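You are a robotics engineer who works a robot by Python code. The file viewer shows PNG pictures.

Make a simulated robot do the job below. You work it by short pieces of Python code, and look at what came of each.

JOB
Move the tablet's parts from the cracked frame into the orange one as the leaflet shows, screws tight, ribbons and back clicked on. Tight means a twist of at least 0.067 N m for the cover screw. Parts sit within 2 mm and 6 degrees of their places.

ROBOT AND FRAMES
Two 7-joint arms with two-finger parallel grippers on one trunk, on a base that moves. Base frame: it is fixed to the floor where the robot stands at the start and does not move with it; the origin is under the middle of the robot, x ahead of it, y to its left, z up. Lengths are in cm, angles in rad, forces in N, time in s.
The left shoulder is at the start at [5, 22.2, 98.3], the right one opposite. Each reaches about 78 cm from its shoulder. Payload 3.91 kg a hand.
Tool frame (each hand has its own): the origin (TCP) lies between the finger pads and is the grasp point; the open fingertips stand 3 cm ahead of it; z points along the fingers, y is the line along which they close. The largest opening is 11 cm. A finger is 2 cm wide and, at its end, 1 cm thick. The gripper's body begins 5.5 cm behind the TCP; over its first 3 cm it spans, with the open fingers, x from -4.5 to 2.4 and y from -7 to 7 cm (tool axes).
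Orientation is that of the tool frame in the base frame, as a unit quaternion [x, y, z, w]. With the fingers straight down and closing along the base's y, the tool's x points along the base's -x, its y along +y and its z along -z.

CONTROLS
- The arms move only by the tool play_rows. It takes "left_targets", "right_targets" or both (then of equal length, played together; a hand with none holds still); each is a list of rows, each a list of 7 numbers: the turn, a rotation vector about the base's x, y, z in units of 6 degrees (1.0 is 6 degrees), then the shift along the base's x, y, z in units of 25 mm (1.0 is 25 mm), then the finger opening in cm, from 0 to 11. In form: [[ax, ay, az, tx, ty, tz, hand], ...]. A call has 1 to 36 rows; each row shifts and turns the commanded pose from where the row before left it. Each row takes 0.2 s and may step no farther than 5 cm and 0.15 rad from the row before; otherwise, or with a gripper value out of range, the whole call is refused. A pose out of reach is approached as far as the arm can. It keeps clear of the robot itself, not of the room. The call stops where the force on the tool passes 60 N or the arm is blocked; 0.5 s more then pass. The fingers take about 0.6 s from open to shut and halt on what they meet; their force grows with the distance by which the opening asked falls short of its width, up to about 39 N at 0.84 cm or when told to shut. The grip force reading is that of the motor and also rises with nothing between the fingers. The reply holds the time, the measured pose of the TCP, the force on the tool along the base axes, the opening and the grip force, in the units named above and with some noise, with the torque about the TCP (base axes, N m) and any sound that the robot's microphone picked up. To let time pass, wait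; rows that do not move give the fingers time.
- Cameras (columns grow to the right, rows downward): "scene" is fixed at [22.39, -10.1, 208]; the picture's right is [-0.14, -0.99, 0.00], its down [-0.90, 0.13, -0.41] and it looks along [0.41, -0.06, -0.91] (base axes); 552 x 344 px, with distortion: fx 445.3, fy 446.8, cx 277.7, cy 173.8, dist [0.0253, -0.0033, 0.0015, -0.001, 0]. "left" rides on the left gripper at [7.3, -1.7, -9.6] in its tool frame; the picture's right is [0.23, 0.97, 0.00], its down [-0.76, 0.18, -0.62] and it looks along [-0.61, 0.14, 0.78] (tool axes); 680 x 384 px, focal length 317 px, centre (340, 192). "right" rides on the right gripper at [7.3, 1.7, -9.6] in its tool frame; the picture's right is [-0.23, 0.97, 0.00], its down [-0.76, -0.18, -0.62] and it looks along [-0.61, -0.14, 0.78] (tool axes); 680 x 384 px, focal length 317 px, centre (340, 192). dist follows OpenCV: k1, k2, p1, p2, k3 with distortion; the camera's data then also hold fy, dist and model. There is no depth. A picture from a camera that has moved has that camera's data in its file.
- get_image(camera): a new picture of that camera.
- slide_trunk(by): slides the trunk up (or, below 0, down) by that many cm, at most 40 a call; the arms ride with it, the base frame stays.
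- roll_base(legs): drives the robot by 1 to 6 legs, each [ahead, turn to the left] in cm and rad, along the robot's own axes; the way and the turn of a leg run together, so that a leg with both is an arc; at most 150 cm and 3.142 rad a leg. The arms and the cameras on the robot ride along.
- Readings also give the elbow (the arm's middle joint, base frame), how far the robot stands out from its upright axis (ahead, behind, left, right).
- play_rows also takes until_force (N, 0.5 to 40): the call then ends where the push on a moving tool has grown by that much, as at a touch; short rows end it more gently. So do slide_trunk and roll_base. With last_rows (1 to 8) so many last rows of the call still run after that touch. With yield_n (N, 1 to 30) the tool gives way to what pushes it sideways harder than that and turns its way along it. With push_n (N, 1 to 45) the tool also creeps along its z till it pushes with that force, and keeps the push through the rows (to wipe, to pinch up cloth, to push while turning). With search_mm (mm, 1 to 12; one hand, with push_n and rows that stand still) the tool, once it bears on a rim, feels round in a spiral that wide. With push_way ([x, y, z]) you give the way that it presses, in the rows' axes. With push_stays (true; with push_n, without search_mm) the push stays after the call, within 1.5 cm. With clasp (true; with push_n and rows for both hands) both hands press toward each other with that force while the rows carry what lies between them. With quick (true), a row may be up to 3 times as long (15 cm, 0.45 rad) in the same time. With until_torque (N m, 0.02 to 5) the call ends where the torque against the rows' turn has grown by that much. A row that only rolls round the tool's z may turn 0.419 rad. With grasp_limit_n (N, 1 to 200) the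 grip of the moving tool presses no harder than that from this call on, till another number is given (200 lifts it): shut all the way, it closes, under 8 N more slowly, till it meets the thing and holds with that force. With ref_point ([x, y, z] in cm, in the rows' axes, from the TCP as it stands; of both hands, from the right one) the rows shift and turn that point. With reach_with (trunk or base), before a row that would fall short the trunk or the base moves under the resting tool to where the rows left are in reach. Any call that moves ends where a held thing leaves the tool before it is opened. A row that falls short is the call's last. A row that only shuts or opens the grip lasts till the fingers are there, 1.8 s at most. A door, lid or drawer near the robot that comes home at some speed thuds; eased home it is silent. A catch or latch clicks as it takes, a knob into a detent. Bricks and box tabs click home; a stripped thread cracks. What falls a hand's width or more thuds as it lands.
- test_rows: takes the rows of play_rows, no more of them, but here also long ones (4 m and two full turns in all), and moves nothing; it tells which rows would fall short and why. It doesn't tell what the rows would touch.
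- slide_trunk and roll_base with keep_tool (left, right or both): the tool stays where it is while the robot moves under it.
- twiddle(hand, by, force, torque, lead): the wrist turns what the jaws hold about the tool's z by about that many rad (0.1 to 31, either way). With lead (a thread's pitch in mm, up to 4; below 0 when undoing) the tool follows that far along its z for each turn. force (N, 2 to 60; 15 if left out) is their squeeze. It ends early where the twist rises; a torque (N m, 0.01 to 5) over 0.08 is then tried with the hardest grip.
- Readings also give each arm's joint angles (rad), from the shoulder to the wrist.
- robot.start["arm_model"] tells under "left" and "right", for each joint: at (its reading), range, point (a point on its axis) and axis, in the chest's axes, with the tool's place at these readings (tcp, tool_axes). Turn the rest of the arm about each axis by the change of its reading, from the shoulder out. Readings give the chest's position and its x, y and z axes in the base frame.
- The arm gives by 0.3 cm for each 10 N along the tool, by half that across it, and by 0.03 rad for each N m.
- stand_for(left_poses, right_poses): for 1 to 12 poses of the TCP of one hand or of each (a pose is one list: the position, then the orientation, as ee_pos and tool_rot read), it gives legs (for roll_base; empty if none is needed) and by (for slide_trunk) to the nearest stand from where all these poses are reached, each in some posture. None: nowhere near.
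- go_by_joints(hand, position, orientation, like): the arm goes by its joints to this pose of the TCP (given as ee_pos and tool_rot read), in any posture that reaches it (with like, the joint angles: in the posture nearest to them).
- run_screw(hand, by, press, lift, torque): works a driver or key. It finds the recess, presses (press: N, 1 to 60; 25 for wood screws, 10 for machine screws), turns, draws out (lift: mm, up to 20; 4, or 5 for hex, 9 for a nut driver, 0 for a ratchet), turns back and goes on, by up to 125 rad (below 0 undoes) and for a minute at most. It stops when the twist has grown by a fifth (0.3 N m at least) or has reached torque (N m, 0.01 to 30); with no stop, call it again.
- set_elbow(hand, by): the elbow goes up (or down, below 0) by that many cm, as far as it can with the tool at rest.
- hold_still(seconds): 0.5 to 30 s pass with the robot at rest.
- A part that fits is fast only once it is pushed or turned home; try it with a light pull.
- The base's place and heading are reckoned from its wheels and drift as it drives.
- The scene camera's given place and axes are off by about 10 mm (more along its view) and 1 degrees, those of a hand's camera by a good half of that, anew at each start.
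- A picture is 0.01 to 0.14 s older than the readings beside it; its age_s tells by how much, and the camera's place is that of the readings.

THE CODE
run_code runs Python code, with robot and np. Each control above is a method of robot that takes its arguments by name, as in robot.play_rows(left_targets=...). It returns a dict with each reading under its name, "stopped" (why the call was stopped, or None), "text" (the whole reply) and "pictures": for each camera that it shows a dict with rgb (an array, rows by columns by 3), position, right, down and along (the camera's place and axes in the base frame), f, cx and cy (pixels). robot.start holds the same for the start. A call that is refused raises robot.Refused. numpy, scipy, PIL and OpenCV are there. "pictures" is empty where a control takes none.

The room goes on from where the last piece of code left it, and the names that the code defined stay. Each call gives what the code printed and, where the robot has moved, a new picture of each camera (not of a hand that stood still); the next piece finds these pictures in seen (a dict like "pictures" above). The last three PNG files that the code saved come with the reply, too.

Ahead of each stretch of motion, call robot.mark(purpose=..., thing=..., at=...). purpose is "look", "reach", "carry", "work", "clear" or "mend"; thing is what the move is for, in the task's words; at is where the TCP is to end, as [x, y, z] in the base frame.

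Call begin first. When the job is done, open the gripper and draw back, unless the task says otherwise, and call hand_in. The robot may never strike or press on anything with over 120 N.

Request:
begin()

```text
The code runs in /workdir/runs/start0.
clock: 0.0
left_ee_pos: [37.45, 15.03, 107.74]
left_tool_rot: [-0.001, 1.0, -0.001, 0.0]
left_wrist_force: [1.0, -0.3, -0.3]
left_torque: [0.01, -0.03, 0.01]
left_opening: 11.02
left_grasp_force: 0.0
left_joint angles: [2.197, 0.609, -1.442, 1.593, -0.998, 2.011, -1.99]
left_elbow: [25.29, 37.7, 113.56]
right_ee_pos: [33.27, -22.71, 101.02]
right_tool_rot: [-0.001, 1.0, 0.0, 0.0]
right_wrist_force: [0.1, 0.4, 1.1]
right_torque: [0.03, -0.01, 0.02]
right_opening: 10.99
right_grasp_force: 0.0
right_joint angles: [2.026, 0.962, -1.326, 1.969, -1.047, 2.011, -1.981]
right_elbow: [21.53, -45.5, 106.78]
trunk travel left (down, up): [-22.5, 25.7]
robot x, y, heading: [-0.07, 0.15, -0.002]
stands out: [42.0, 29.3, 44.2, 52.1]
chest position: [0.06, -0.07, 98.28]
chest axes: [[1.0, 0.0, 0.0], [0.0, 1.0, 0.0], [0.0, 0.0, 1.0]]
at 0 s; pictures: scene, right, left
```

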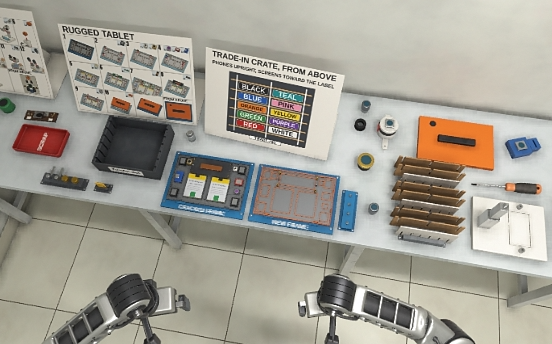

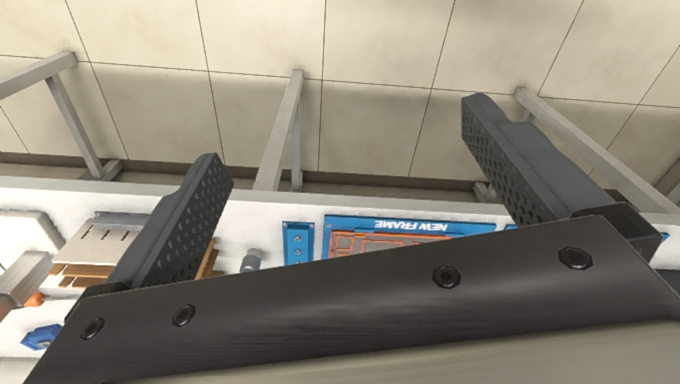

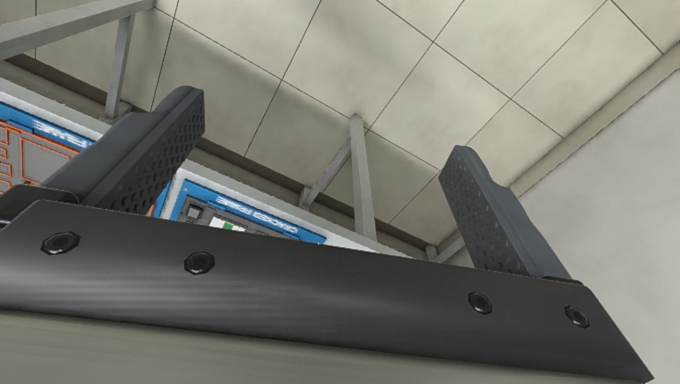

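```python
from PIL import Image
import cv2
print(robot.start.keys())
for k,v in robot.start['pictures'].items():
    print(k,{a:b for a,b in v.items() if a!='rgb'})
print(robot.start['arm_model'])
def up(img,box,s,name):
    x0,y0,x1,y1=box
    im=Image.fromarray(img[y0:y1,x0:x1]).resize(((x1-x0)*s,(y1-y0)*s),Image.BICUBIC); im.save(name)
sc=robot.start['pictures']['scene']['rgb']
up(sc,(0,0,552,344),3,'a.png')
up(sc,(50,15,210,135),8,'b.png')
up(sc,(150,130,390,250),6,'c.png')
```

```text
dict_keys(['stopped', 'text', 'clock', 'left_ee_pos', 'left_tool_rot', 'left_wrist_force', 'left_torque', 'left_opening', 'left_grasp_force', 'left_joint angles', 'left_elbow', 'right_ee_pos', 'right_tool_rot', 'right_wrist_force', 'right_torque', 'right_opening', 'right_grasp_force', 'right_joint angles', 'right_elbow', 'trunk travel left (down, up)', 'robot x, y, heading', 'stands out', 'chest position', 'chest axes', 'pictures', 'arm_model'])
scene {'position': array([ 22.39, -10.1 , 208.  ]), 'right': array([-0.1381, -0.9904,  0.    ]), 'down': array([-0.9018,  0.1257, -0.4134]), 'along': array([ 0.4094, -0.0571, -0.9106]), 'f': 445.3, 'cx': 277.7, 'cy': 173.8, 'fy': 446.8, 'dist': array([ 0.0253, -0.0033,  0.0015, -0.001 ,  0.    ]), 'model': 'radial', 'age_s': 0.093}
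right {'position': array([ 26.14, -20.97, 110.76]), 'right': array([ 2.265e-01,  9.740e-01, -2.000e-04]), 'down': array([ 0.7616, -0.177 ,  0.6234]), 'along': array([ 0.6073, -0.1414, -0.7819]), 'f': 316.6, 'cx': 340.0, 'cy': 192.0, 'age_s': 0.095}
left {'position': array([ 30.31,  13.22, 117.32]), 'right': array([-2.298e-01,  9.732e-01,  7.000e-04]), 'down': array([0.7617, 0.1794, 0.6226]), 'along': array([ 0.6058,  0.1436, -0.7825]), 'f': 316.6, 'cx': 340.0, 'cy': 192.0, 'age_s': 0.121}
{'left': {'at': [2.19719, 0.60929, -1.44199, 1.59436, -0.99798, 2.00992, -1.98915], 'range': [[-1.15192, 2.96706], [-0.40143, 2.56563], [-2.56563, 2.56563], [0.03491, 2.51327], [-2.86234, 2.86234], [-2.00713, 2.00713], [-3.00197, 3.00197]], 'point': [[5.0, 15.78, 0.0], [5.0, 22.22, 0.0], [10.93, 27.33, 4.29], [25.54, 37.63, 15.18], [30.29, 31.12, 20.08], [37.51, 14.93, 28.41], [37.51, 14.93, 22.91]], 'axis': [[0.0, -1.0, 0.0], [-0.5862, 0.0, 0.8102], [-0.6643, -0.5723, -0.4807], [0.6409, -0.1053, -0.7603], [-0.3688, 0.8265, -0.4254], [0.9131, 0.4077, 0.0004], [-0.0004, 0.0001, 1.0]], 'slides': [False, False, False, False, False, False, False], 'tcp': [37.52, 14.93, 9.41], 'tool_axes': [[-1.0, -0.0015, -0.0004], [-0.0015, 1.0, -0.0001], [0.0004, -0.0001, -1.0]]}, 'right': {'at': [2.02598, 0.9615, -1.32645, 1.96908, -1.0479, 2.00992, -1.98147], 'range': [[-1.15192, 2.96706], [-0.40143, 2.56563], [-2.56563, 2.56563], [0.03491, 2.51327], [-2.86234, 2.86234], [-2.00713, 2.00713], [-3.00197, 3.00197]], 'point': [[5.0, -15.78, 0.0], [5.0, -22.22, 0.0], [9.59, -29.55, 2.25], [21.52, -45.52, 8.62], [26.26, -38.95, 13.44], [33.34, -22.69, 21.77], [33.34, -22.69, 16.27]], 'axis': [[0.0, -1.0, 0.0], [0.4397, 0.0, -0.8982], [0.5141, -0.82, 0.2516], [-0.6048, -0.1385, 0.7843], [0.3612, 0.83, 0.4251],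 [-0.9169, 0.399, 0.0002], [-0.0002, 0.0, -1.0]], 'slides': [False, False, False, False, False, False, False], 'tcp': [33.33, -22.7, 2.77], 'tool_axes': [[-1.0, -0.0002, 0.0002], [-0.0002, 1.0, 0.0], [-0.0002, 0.0, -1.0]]}}
at 0 s; pictures: a.png, b.png, c.png
```

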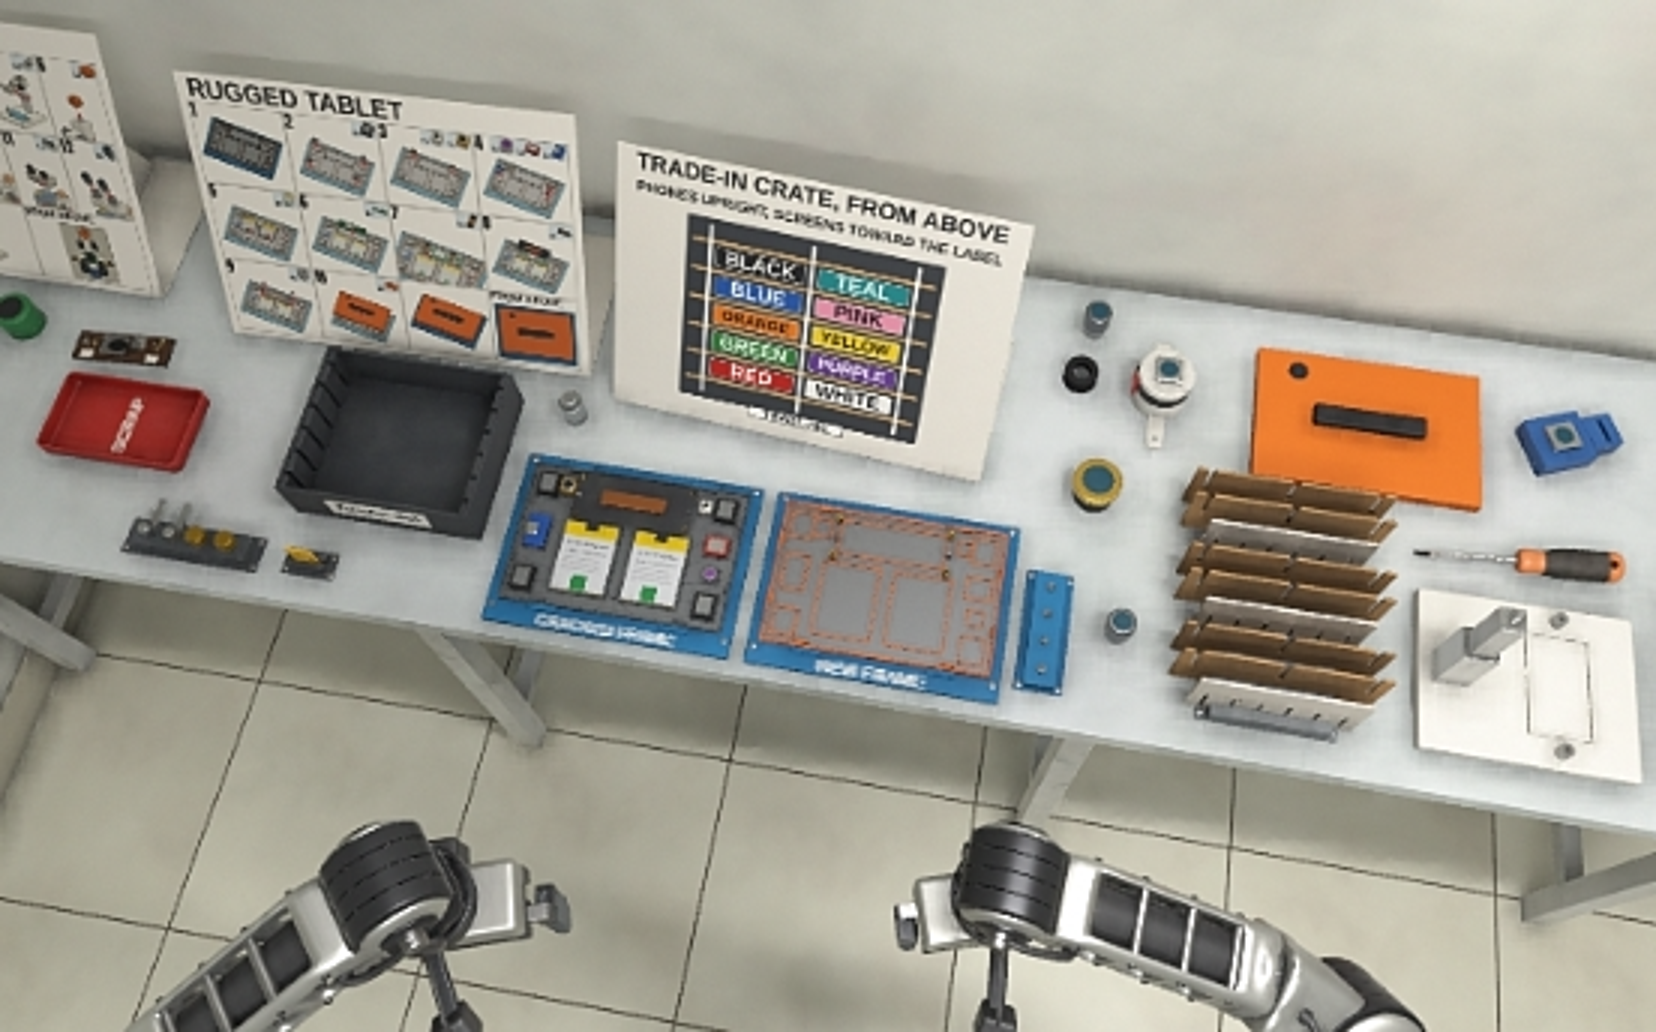

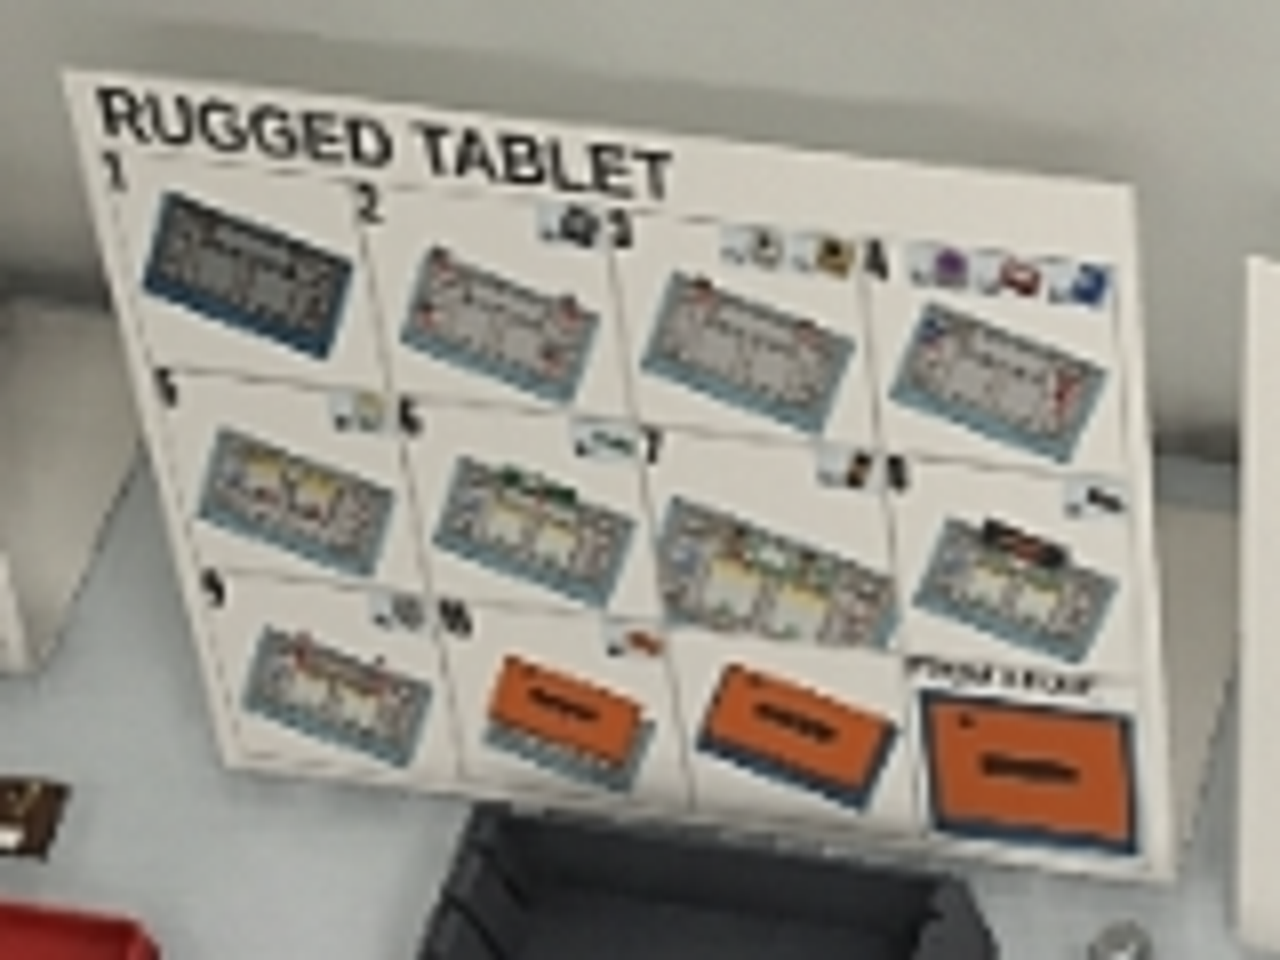

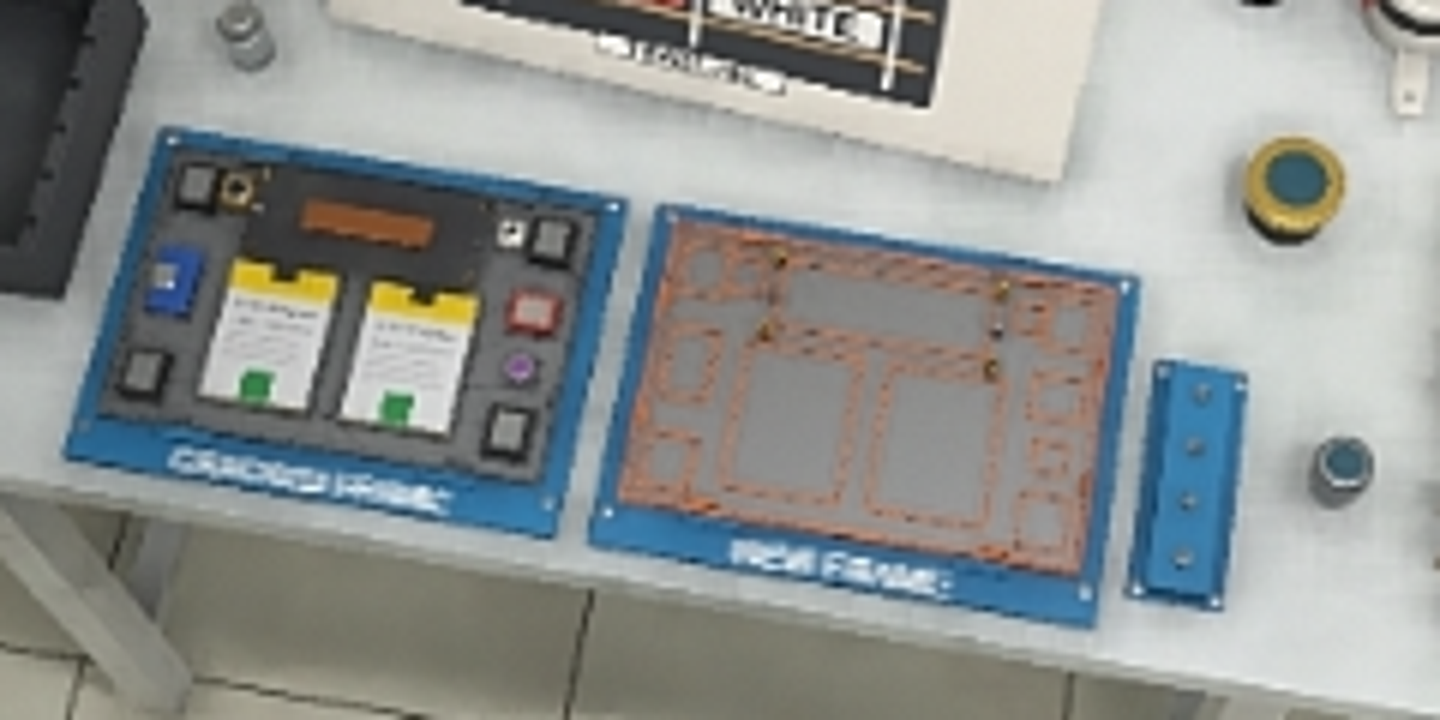

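```python
from scipy.spatial.transform import Rotation as Rot
np.set_printoptions(precision=3,suppress=True,linewidth=160)
def ray(p,u,v):
    if 'dist' in p:
        K=np.array([[p['f'],0,p['cx']],[0,p.get('fy',p['f']),p['cy']],[0,0,1.]])
        x,y=cv2.undistortPoints(np.array([[[u,v]]],float),K,np.array(p['dist']))[0,0]
    else:
        x=(u-p['cx'])/p['f'];y=(v-p['cy'])/p['f']
    d=np.array(p['along'])+x*np.array(p['right'])+y*np.array(p['down'])
    return np.array(p['position'],float),d/np.linalg.norm(d)
def onz(p,u,v,z):
    o,d=ray(p,u,v); return o+d*(z-o[2])/d[2]
def tri(obs):
    A=np.zeros((3,3));b=np.zeros(3)
    rs=[ray(*o) for o in obs]
    for o,d in rs:
        M=np.eye(3)-np.outer(d,d);A+=M;b+=M@o
    X=np.linalg.solve(A,b)
    return X,[float(np.linalg.norm(np.cross(X-o,d))) for o,d in rs]
def proj(p,X):
    X=np.atleast_2d(X)-p['position']
    x=X@p['right'];y=X@p['down'];z=X@p['along']
    x=x/z;y=y/z
    if 'dist' in p:
        k1,k2,p1,p2,k3=p['dist'];r2=x*x+y*y
        f=1+k1*r2+k2*r2*r2
        x,y=x*f+2*p1*x*y+p2*(r2+2*x*x),y*f+p1*(r2+2*y*y)+2*p2*x*y
    return np.c_[p['cx']+p['f']*x,p['cy']+p.get('fy',p['f'])*y]
def avg(cam,n=8):
    ims=[];
    for i in range(n):
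        r=robot.get_image(camera=cam)
        p=r['pictures'][cam] if 'pictures' in r else r
        ims.append(p['rgb'].astype(float))
    p=dict(p);p['rgb']=np.clip(np.mean(ims,0)+.5,0,255).astype(np.uint8)
    return p
S0=avg('scene',12);R0=avg('right',6);L0=avg('left',6)
print(robot.get_image(camera='scene')['text'])
up(S0['rgb'],(380,90,552,270),6,'a.png')
up(S0['rgb'],(150,140,270,230),10,'b.png')
up(R0['rgb'],(220,180,520,290),5,'c.png')
```

```text
taken
at 0 s; pictures: a.png, b.png, c.png
```

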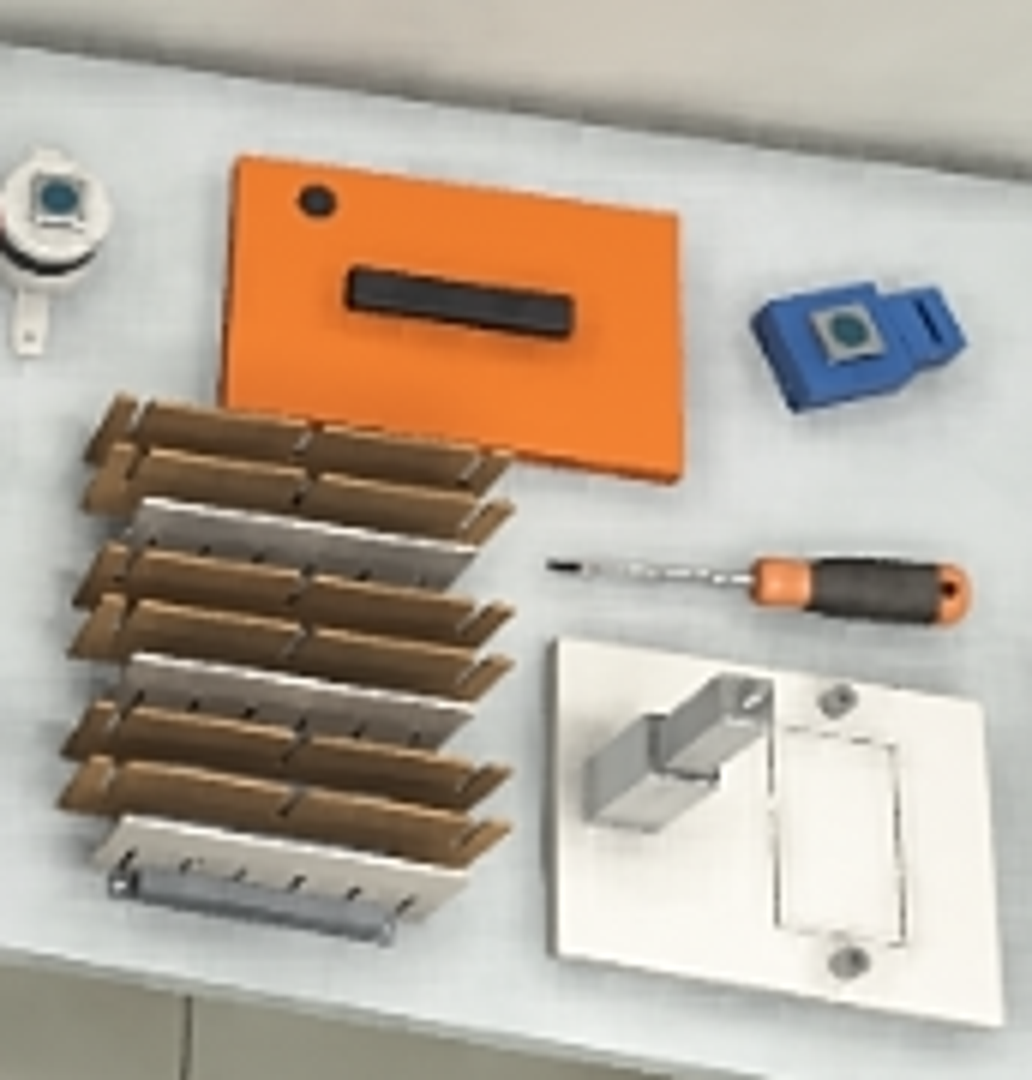

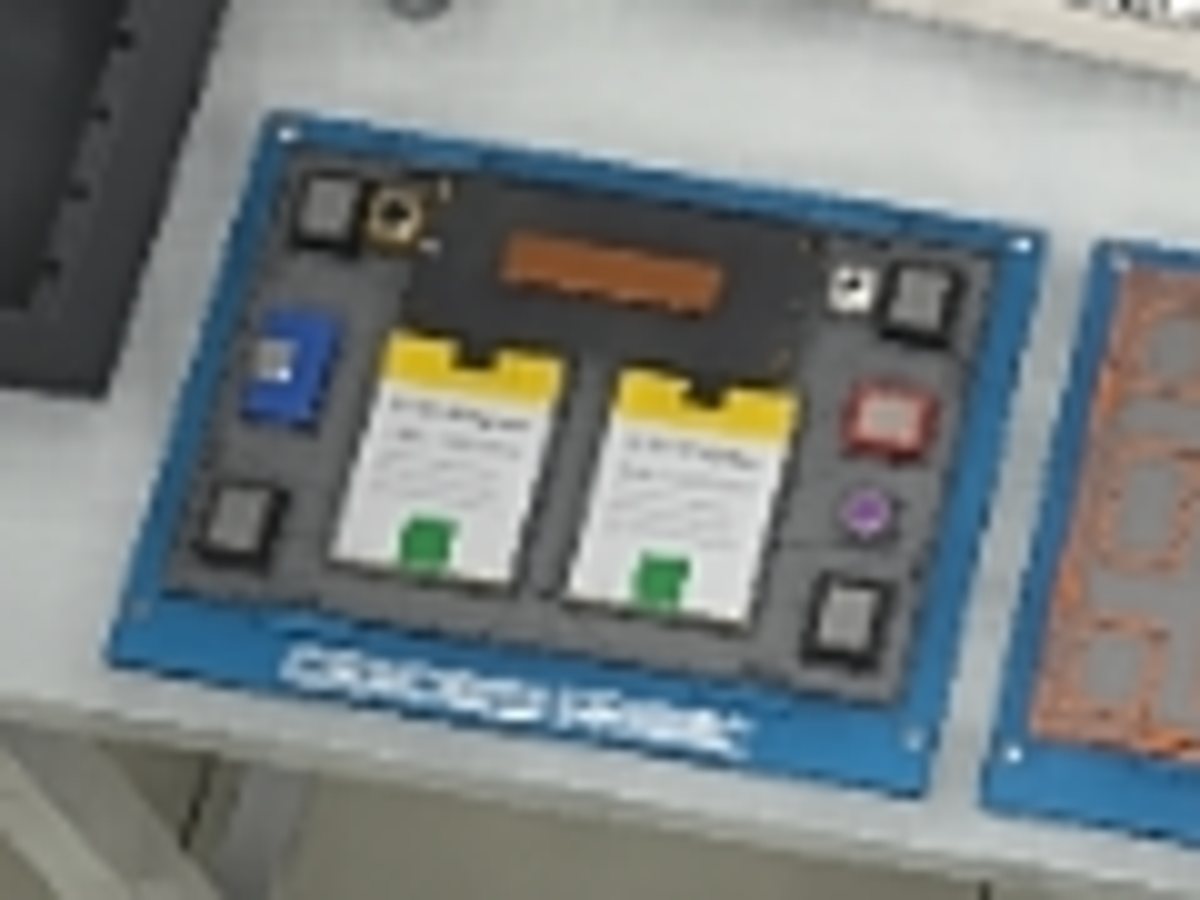

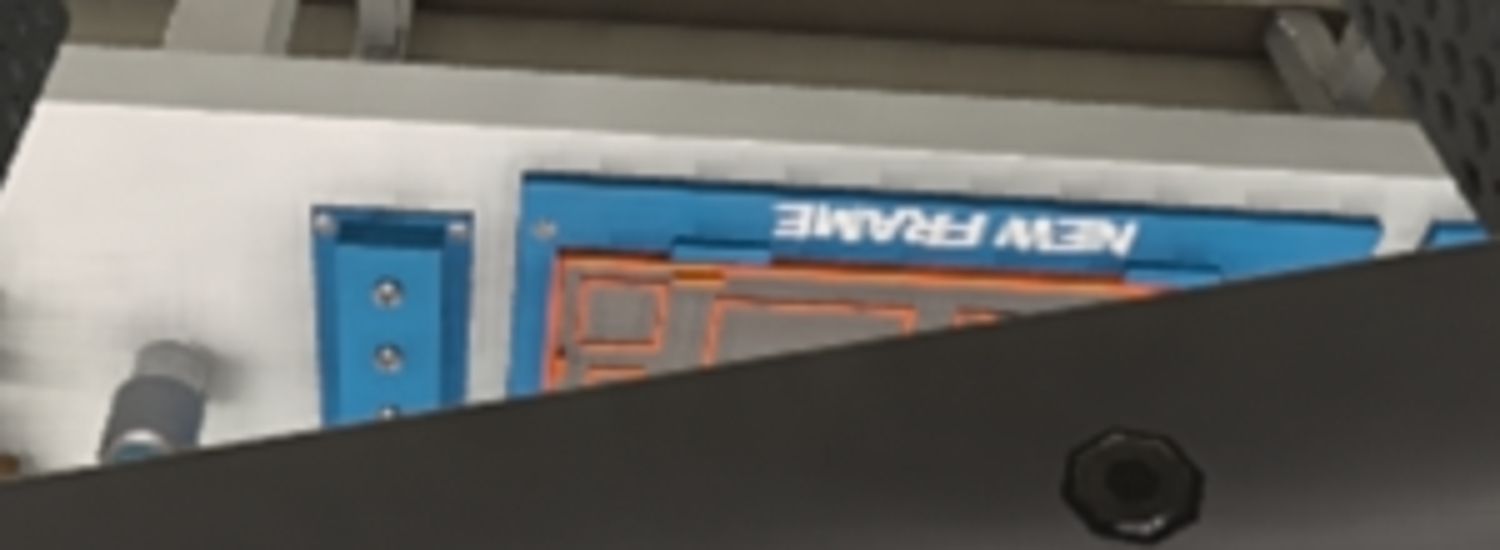

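```python
print(tri([(S0,332.2,234.0),(R0,324.5,214.8)]))
print(tri([(S0,346.5,222.6),(R0,297.0,238.0)]))
print(tri([(S0,347.6,213.2),(R0,297.0,251.0)]))
print(tri([(S0,248,221),(R0,496,223.6)]))
up(S0['rgb'],(330,90,420,240),7,'a.png')
up(S0['rgb'],(0,80,200,210),6,'b.png')
up(L0['rgb'],(0,80,400,280),4,'c.png')
```

```text
(array([ 60.781, -32.309,  71.499]), [0.5816568866544375, 0.5816568866544392])
(array([ 63.305, -37.481,  73.31 ]), [0.29508018811370507, 0.2950801881137349])
(array([ 66.248, -38.41 ,  73.542]), [0.2967779394189266, 0.2967779394189034])
(array([66.932, -5.881, 74.571]), [1.2989375977987219, 1.2989375977987174])
at 0 s; pictures: a.png, b.png, c.png
```

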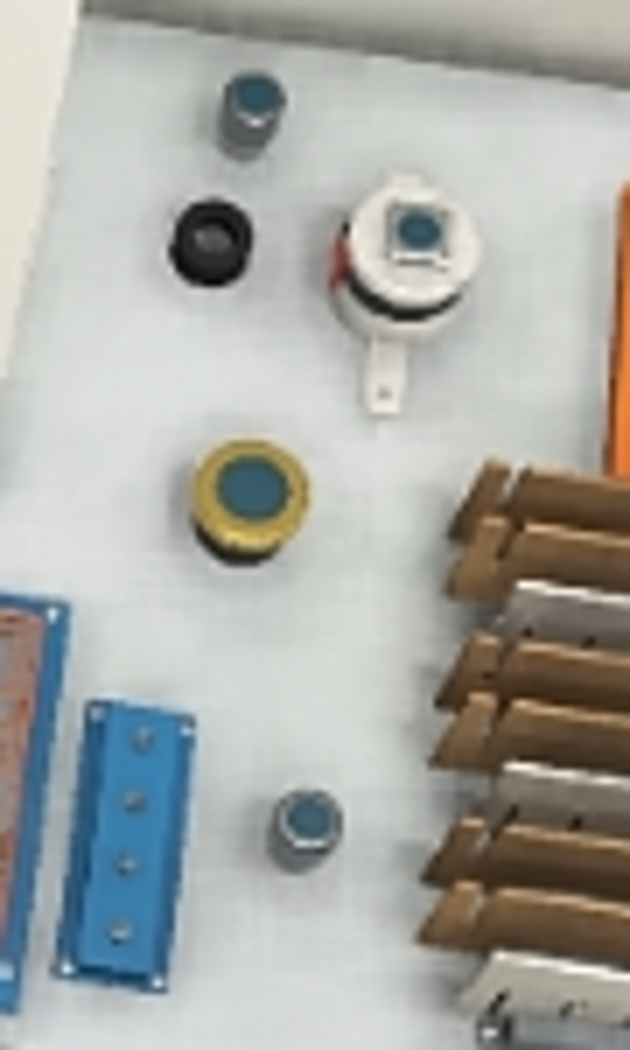

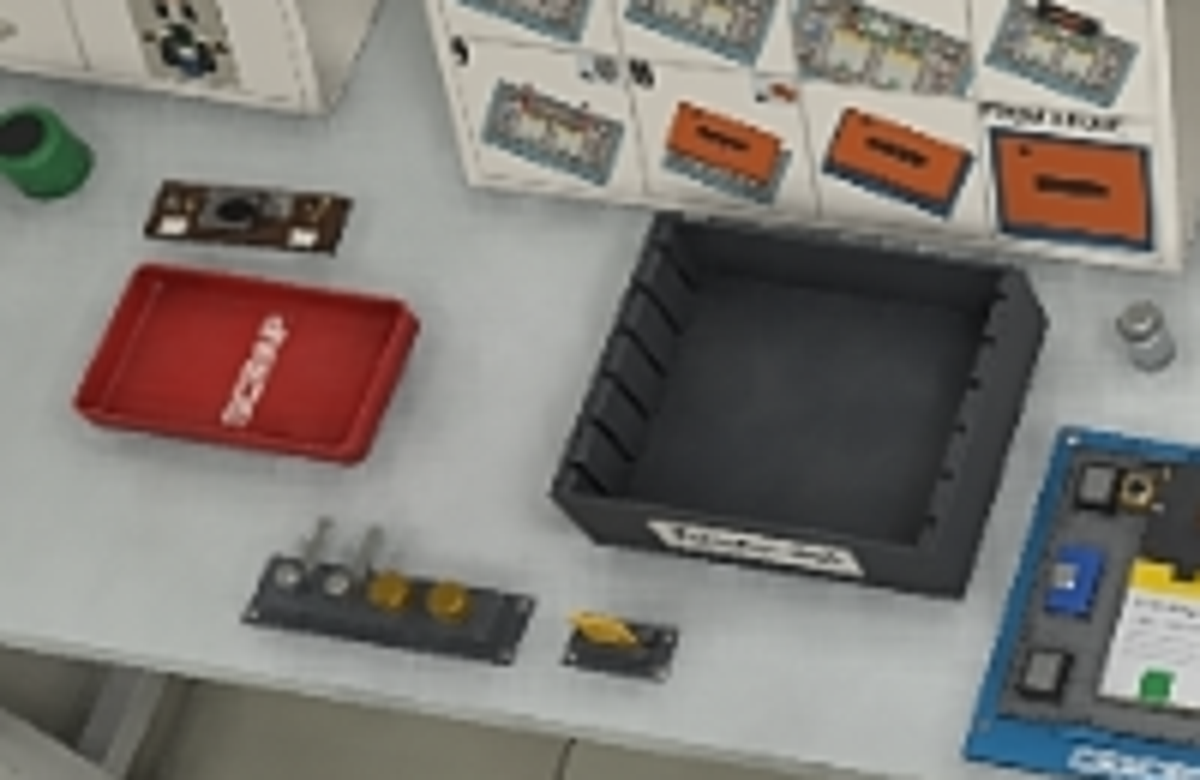

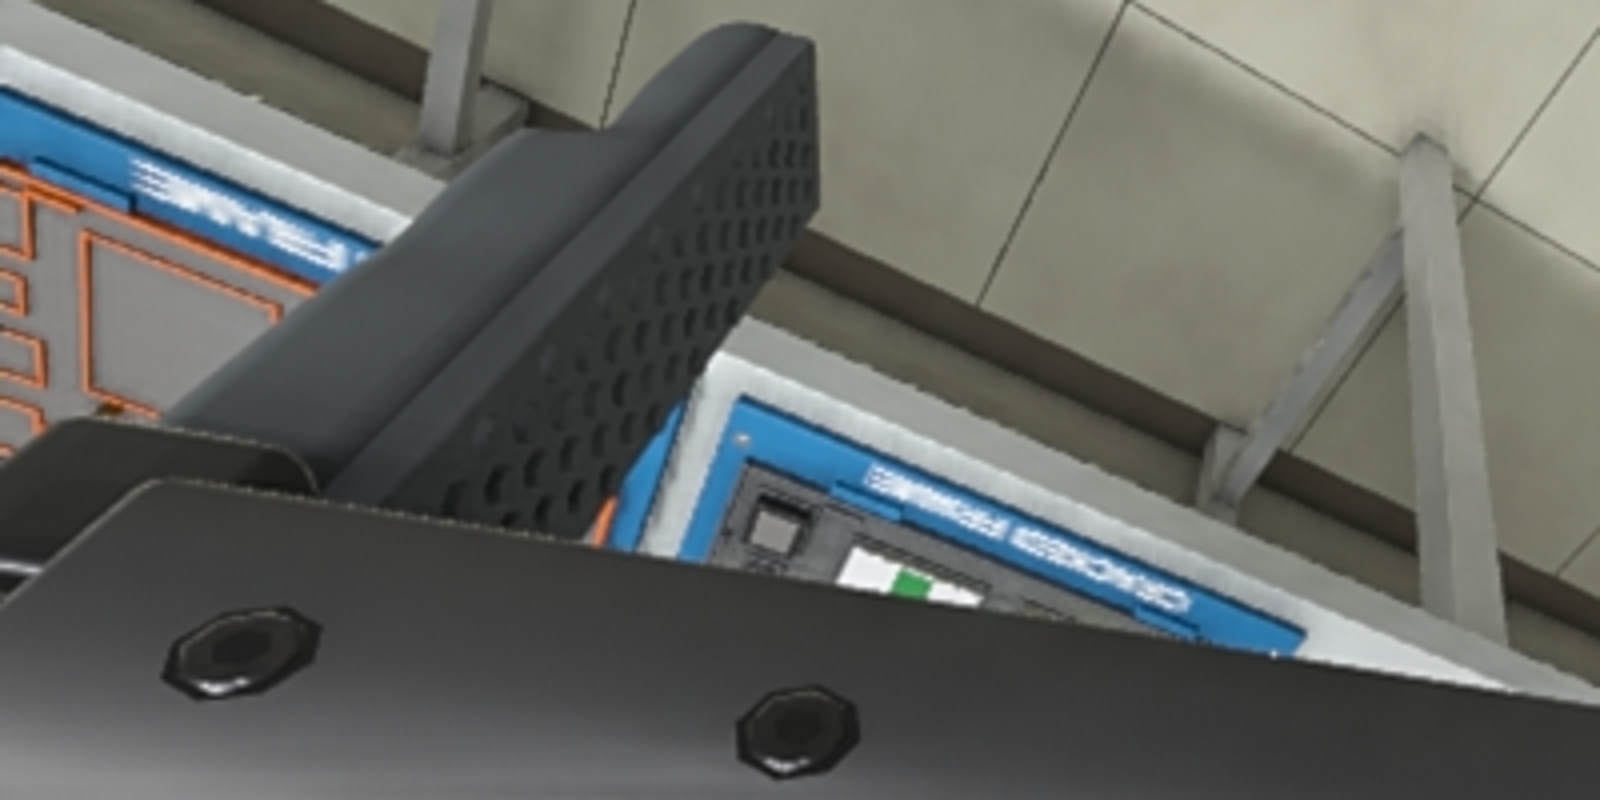

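```python
def ortho(p,xr,yr,z,s,name=None,grid=5,img=None):
    # image: up = +x, right = -y
    xs=np.arange(xr[1],xr[0],-1/s); ys=np.arange(yr[1],yr[0],-1/s)
    X,Y=np.meshgrid(xs,ys,indexing='ij')
    P=np.c_[X.ravel(),Y.ravel(),np.full(X.size,z)]
    uv=proj(p,P).reshape(X.shape+(2,)).astype(np.float32)
    im=cv2.remap(p['rgb'] if img is None else img,uv[...,0],uv[...,1],cv2.INTER_CUBIC)
    if grid:
        for x in np.arange(np.ceil(xr[0]/grid)*grid,xr[1],grid):
            r=int(round((xr[1]-x)*s)); cv2.line(im,(0,r),(12,r),(255,0,0),1);cv2.putText(im,'%g'%x,(14,r+4),0,.4,(255,0,0),1)
            for y in np.arange(np.ceil(yr[0]/grid)*grid,yr[1],grid):
                c=int(round((yr[1]-y)*s)); cv2.drawMarker(im,(c,r),(255,0,255),cv2.MARKER_CROSS,5,1)
        for y in np.arange(np.ceil(yr[0]/grid)*grid,yr[1],grid):
            c=int(round((yr[1]-y)*s)); cv2.line(im,(c,0),(c,12),(255,0,0),1);cv2.putText(im,'%g'%y,(c-10,24),0,.4,(255,0,0),1)
    if name: Image.fromarray(im).save(name)
    return im
ortho(S0,(40,125),(-110,70),72.5,9,'a.png',10);
for u,v in [(58,24),(192,38),(197,125),(78,110)]: print(onz(S0,u,v,72.5),onz(S0,u,v,90),onz(S0,u,v,100))
```

```text
[158.638  57.437  72.5  ] [141.042  48.714  90.   ] [130.986  43.73  100.   ]
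[144.812   6.249  72.5  ] [129.001   4.138  90.   ] [119.966   2.931 100.   ]
[105.812   6.873  72.5  ] [95.038  4.681 90.   ] [ 88.881   3.429 100.   ]
[117.72   48.183  72.5  ] [105.408  40.655  90.   ] [ 98.372  36.354 100.   ]
at 0 s; pictures: a.png
```

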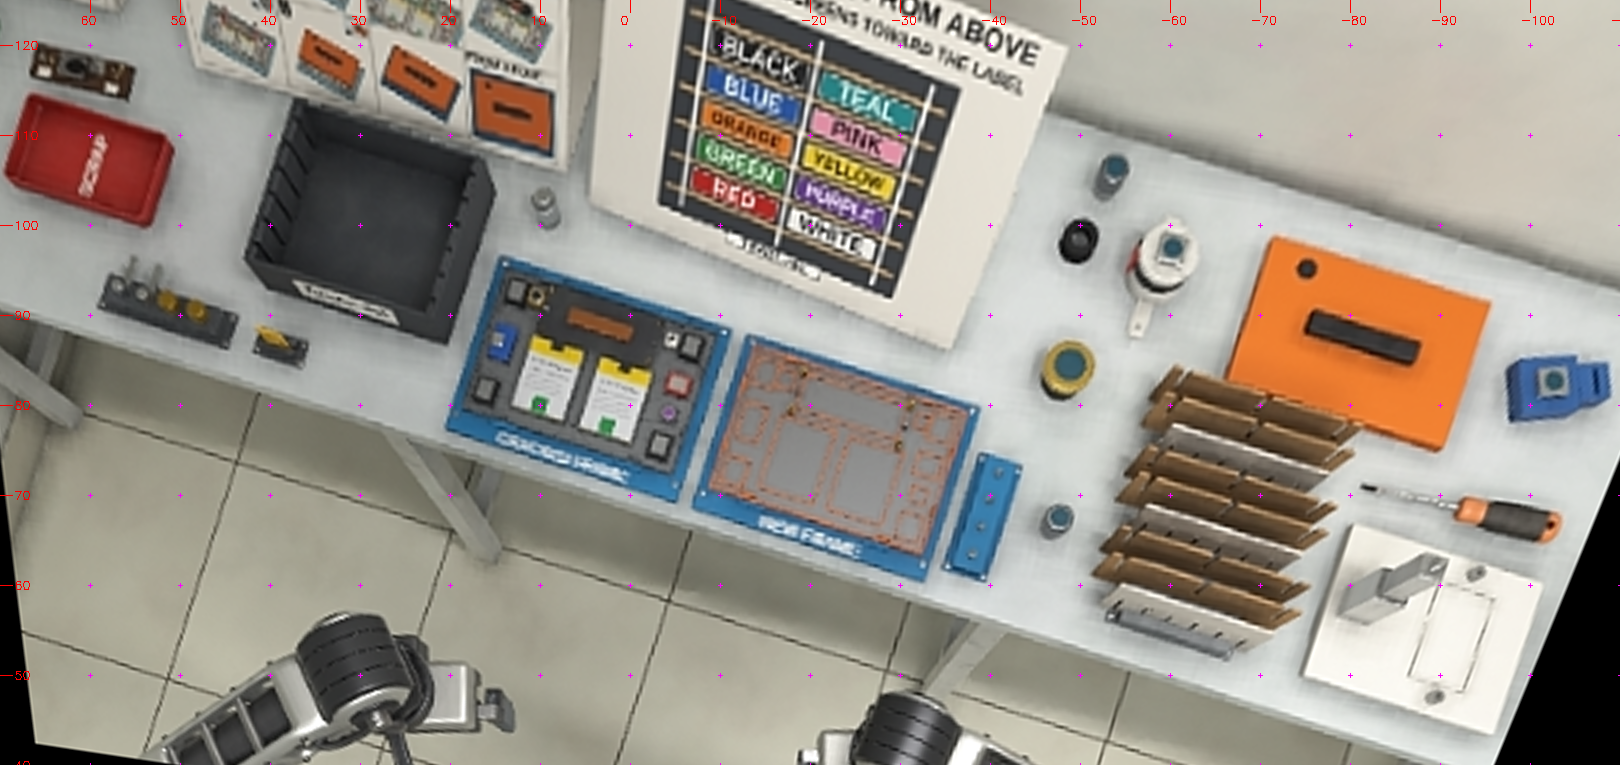

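```python
A=onz(S0,161,206,72.5);B=onz(S0,332.2,234,72.5)
print(A,B,np.arctan2(-(A-B)[0],(A-B)[1]))
for u,v in [(178,247),(340,278),(29,221),(512,303)]: print(onz(S0,u,v,0))
th=-0.308
n=np.array([np.cos(th),np.sin(th),0]);l=np.array([-np.sin(th),np.cos(th),0]);M=np.array([79,-9,0.])
def W(u,v,z): return M+u*n+v*l+np.array([0,0,z])
def UV(P): d=np.array(P)-M; return np.array([d@n,d@l,d[2]])
for u,v in [(178,247),(340,278),(29,221),(512,303)]: print('leg',UV(onz(S0,u,v,0)))
print('edge',UV(onz(S0,250,226,72.5)),UV(onz(S0,500,267,72.5)),UV(onz(S0,50,194,72.5)))
Rdown=Rot.from_quat([0,1,0,0])
def Rz(a): return Rot.from_rotvec([0,0,a])
def pose(u,v,z,yaw=0): return list(W(u,v,z))+list((Rz(th+yaw)*Rdown).as_quat())
def sf(L,R):
    kw={}
    if L: kw['left_poses']=L
    if R: kw['right_poses']=R
    r=robot.stand_for(**kw); print(r['text']); return r
for uu in [6,15,22,30,38]:
    r=sf([pose(uu,20,76)],[pose(uu,-20,76)])
```

```text
[77.261 20.269 72.5  ] [ 60.418 -32.722  72.5  ] -0.3077474702988744
[84.7   29.127  0.   ]
[ 59.656 -44.435   0.   ]
[107.844  99.788   0.   ]
[  38.392 -118.909    0.   ]
leg [-6.127 38.061  0.   ]
leg [ -7.691 -39.632   0.   ]
leg [ -5.493 112.413   0.   ]
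leg [  -5.377 -117.047    0.   ]
edge [-12.315  -2.239  72.5  ] [-12.049 -79.58   72.5  ] [-12.485  63.889  72.5  ]
legs: [[45.0, 0.0]]
by: 0.0
legs: [[45.0, 0.0], [0.0, -0.262]]
by: 0.0
legs: [[52.5, 0.0], [0.0, -0.262]]
by: -10.0
legs: [[52.5, 0.0], [0.0, -0.262]]
by: -10.0
legs: None
by: None
at 0 s; pictures: scene
```

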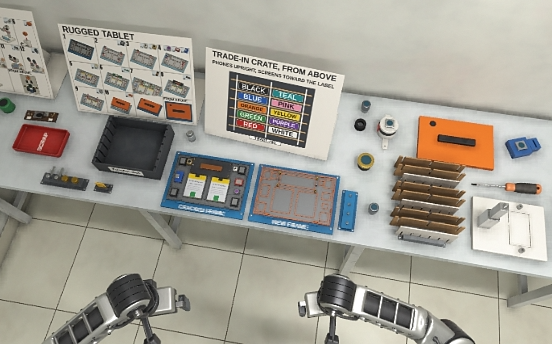

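```python
from scipy.optimize import least_squares
def arc(x,y,h,s,t):
    c=s if abs(t)<1e-9 else 2*s/t*np.sin(t/2)
    return x+c*np.cos(h+t/2),y+c*np.sin(h+t/2),h+t
goal=W(-38,0,0)
def res(p):
    x,y,h=arc(0,0,0,p[0],p[1]);x,y,h=arc(x,y,h,p[0],th-p[1]);return [x-goal[0],y-goal[1]]
p=least_squares(res,[20,0.2]).x;print(p,goal)
for i in range(3):
    q=robot.get_image(camera='left'); print(q.keys(),q['pictures']['left']['position'],q['pictures']['left']['along'])
robot.mark(purpose='reach',thing='cracked frame with the tablet parts',at=[float(x) for x in W(-0.5,15,107.7)])
r=robot.roll_base(legs=[[float(p[0]),float(p[1])],[float(p[0]),float(th-p[1])]])
print(r['text'])
```

```text
[21.679  0.271] [42.788  2.52   0.   ]
dict_keys(['stopped', 'text', 'taken', 'pictures']) [ 30.31  13.22 117.32] [ 0.606  0.144 -0.782]
dict_keys(['stopped', 'text', 'taken', 'pictures']) [ 30.31  13.22 117.32] [ 0.606  0.144 -0.782]
dict_keys(['stopped', 'text', 'taken', 'pictures']) [ 30.31  13.22 117.32] [ 0.606  0.144 -0.782]
clock: 3.4
left_ee_pos: [83.1, 5.96, 107.66]
left_tool_rot: [0.152, 0.988, 0.0, 0.0]
left_wrist_force: [0.1, -0.4, 0.5]
left_torque: [-0.01, 0.01, 0.01]
left_opening: 11.02
left_grasp_force: 0.2
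left_joint angles: [2.197, 0.609, -1.442, 1.592, -0.998, 2.012, -1.991]
left_elbow: [78.52, 31.41, 113.6]
right_ee_pos: [67.76, -28.65, 101.1]
right_tool_rot: [0.151, 0.989, 0.0, 0.0]
right_wrist_force: [0.3, 0.0, 0.3]
right_torque: [-0.06, -0.01, -0.01]
right_opening: 10.99
right_grasp_force: 0.0
right_joint angles: [2.025, 0.962, -1.325, 1.97, -1.049, 2.009, -1.981]
right_elbow: [49.44, -46.87, 106.95]
trunk travel left (down, up): [-22.5, 25.7]
robot x, y, heading: [43.34, 2.91, -0.304]
stands out: [42.0, 29.3, 44.2, 52.1]
chest position: [42.63, 2.99, 98.22]
chest axes: [[0.954, -0.2998, 0.0002], [0.2998, 0.954, -0.0002], [-0.0001, 0.0002, 1.0]]
at 3 s; pictures: scene, right, left
```

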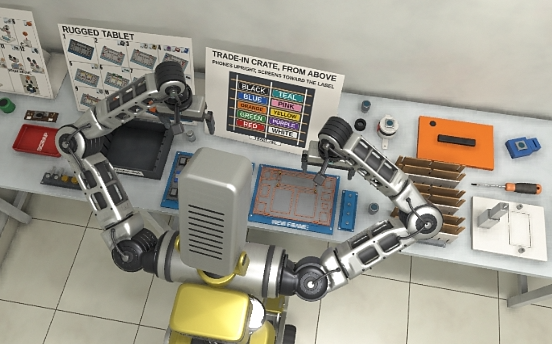

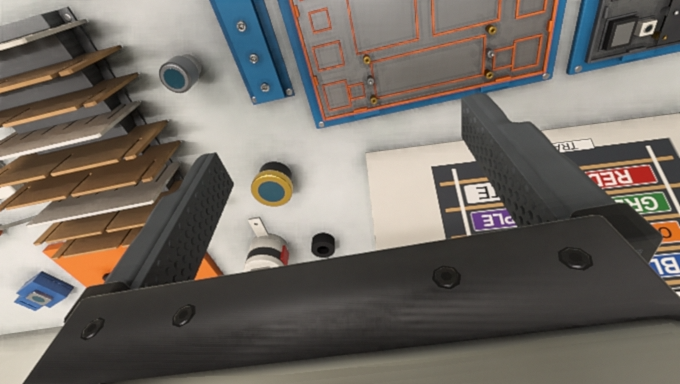

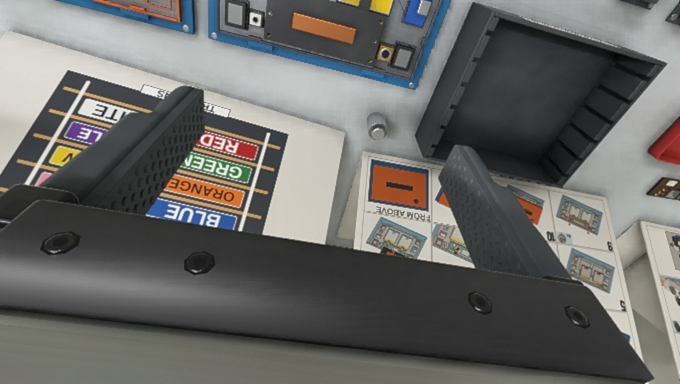

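```python
from scipy.spatial.transform import Slerp
from scipy.interpolate import CubicSpline, PchipInterpolator
import pickle
last=r
R1=avg('right',4);L1=avg('left',4)
print(tri([(S0,197,125),(L1,362,152)]), tri([(S0,332.2,234)] + [(R0,324.5,214.8)])[0])
cmd={}; opn={'left':11.,'right':11.}
def meas(h,r=None):
    r=r or last
    return np.array(r[h+'_ee_pos'],float),Rot.from_quat(r[h+'_tool_rot'])
def sync(h): cmd[h]=meas(h)
sync('left');sync('right')
Rb=Rz(th)
def ori(yaw=0,pitch=0,roll=0):
    # yaw about z (rel. bench), pitch>0 tips the fingers forward (towards tool -x)
    return Rb*Rz(yaw)*Rot.from_rotvec([0,-pitch,0])*Rot.from_rotvec([roll,0,0])*Rdown
def plan(h,wps,vmax=4.0,wmax=0.125,n=None,blend=True):
    """wps: list of (pos,Rot or None,opening or None). smooth path through them; returns absolute samples"""
    P=[cmd[h][0]];Q=[cmd[h][1]];O=[opn[h]]
    for w in wps:
        P.append(np.array(w[0],float) if w[0] is not None else P[-1]);Q.append(w[1] if len(w)>1 and w[1] is not None else Q[-1]);O.append(w[2] if len(w)>2 and w[2] is not None else O[-1])
    P=np.array(P)
    d=[max(np.linalg.norm(P[i+1]-P[i])/vmax,(Q[i+1]*Q[i].inv()).magnitude()/wmax,0.3) for i in range(len(P)-1)]
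    s=np.r_[0,np.cumsum(d)]
    PU=np.array([UV(p) for p in P])
    f=PchipInterpolator(s,PU,axis=0) if (blend and len(P)>2) else (lambda t:np.array([np.interp(t,s,PU[:,k]) for k in range(3)]).T)
    sl=Slerp(s,Rot.concatenate(Q))
    N=n or max(2,int(np.ceil(s[-1]+1.5)))
    while True:
        v=np.minimum(np.minimum((np.arange(N)+.7)/2.0,(N-np.arange(N)-.4)/2.5),1.0)
        t=np.cumsum(v);t=np.clip(t/t[-1]*s[-1],0,s[-1])
        ps=np.array([W(*x) for x in f(t)]);qs=sl(t);os_=np.interp(t,s,O)
        dp=np.linalg.norm(np.diff(np.vstack([P[0],ps]),axis=0),axis=1)
        qq=Rot.concatenate([Q[0],qs]);dq=(qq[1:]*qq[:-1].inv()).magnitude()
        if n or (dp.max()<=min(4.9,vmax*1.22) and dq.max()<=0.147): break
        N+=1
    return ps,qs,os_
def torows(h,ps,qs,os_):
    p,q=cmd[h];rows=[]
    for i in range(len(ps)):
        rv=(qs[i]*q.inv()).as_rotvec()/np.radians(6);dp=(ps[i]-p)/2.5
        rows.append([float(x) for x in rv]+[float(x) for x in dp]+[float(np.clip(os_[i],0,11))]);p,q=ps[i],qs[i]
    return rows
def report(r,hs):
    s='t=%.1f stop=%s'%(r['clock'],r['stopped'])
    for h in hs:
        p,q=meas(h,r)
        s+='\n %s uvz=%s err=%s rerr=%s F=%s T=%s op=%.2f g=%.1f j=%s'%(h,UV(p),Rb.inv().apply(p-cmd[h][0]),Rb.inv().apply((q*cmd[h][1].inv()).as_rotvec()),Rb.inv().apply(r[h+'_wrist_force']).round(1),Rb.inv().apply(r[h+'_torque']).round(2),r[h+'_opening'],r[h+'_grasp_force'],np.round(r[h+'_joint angles'],2))
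    known=('clock','left_','right_','trunk travel','robot x','stands out','chest ')
    for ln in r['text'].split('\n'):
        if not ln.startswith(known): s+='\n  >> '+ln
    print(s)
def move(left=None,right=None,test=False,vmax=4.0,wmax=0.125,hold=0,blend=True,**kw):
    global last
    pl={h:w for h,w in (('left',left),('right',right)) if w}
    S={h:plan(h,w,vmax,wmax,blend=blend) for h,w in pl.items()}
    N=max(len(s[0]) for s in S.values())
    S={h:(S[h] if len(S[h][0])==N else plan(h,w,vmax,wmax,n=N,blend=blend)) for h,w in pl.items()}
    rows={h+'_targets':torows(h,*S[h]) for h in S}
    for k in rows: rows[k]+=[[0.]*6+[rows[k][-1][6]]]*hold
    if test:
        t=robot.test_rows(**rows);print(N,t['text']);return t
    r=robot.play_rows(**rows,**kw);last=r
    for h in S: cmd[h]=(S[h][0][-1],S[h][1][-1]);opn[h]=float(S[h][2][-1])
    report(r,list(S))
    if r['stopped']:
        for h in S: sync(h)
    return r
def mark(purpose,thing,at): robot.mark(purpose=purpose,thing=thing,at=[round(float(x),2) for x in at])
look=[(W(12,43,98),ori(0,np.radians(42),0),11)]
move(left=look,test=True)
```

```text
(array([113.595,   8.669,  57.762]), [1.0987066096233118, 1.0987066096232978]) [ 60.781 -32.309  71.499]
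10 every row is in reach
at 3 s; pictures: scene
```

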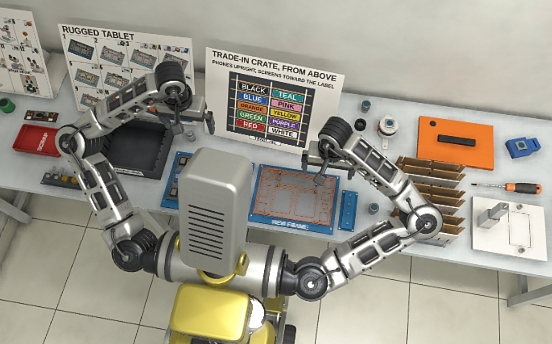

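```python
print(UV(onz(L1,362,152,72.5)),UV(onz(S0,197,125,72.5)))
print(UV(onz(L1,416,89,72.5)),UV(onz(S0,177,151.3,72.5)))
print(UV(onz(R1,317,129,72.5)),UV(onz(S0,340,176,72.5)))
print(UV(onz(R1,567,73,72.5)),UV(onz(L1,210,38,72.5)),UV(onz(S0,254.7,163,72.5)))
X,e=tri([(R1,567,73),(L1,210,38)]);print(UV(X),e)
up(R1['rgb'],(200,0,680,140),3,'a.png');up(L1['rgb'],(150,0,470,140),5,'b.png')
```

```text
[17.925 23.687 72.5  ] [20.738 23.254 72.5  ]
[ 5.978 28.372 72.5  ] [ 9.52  27.462 72.5  ]
[  6.326 -27.744  72.5  ] [  9.733 -28.446  72.5  ]
[ 5.904  3.122 72.5  ] [ 5.853 -0.372 72.5  ] [ 9.643  0.494 72.5  ]
[ 4.454  0.863 76.18 ] [0.2690185543554631, 0.26901855435544114]
at 3 s; pictures: a.png, b.png
```

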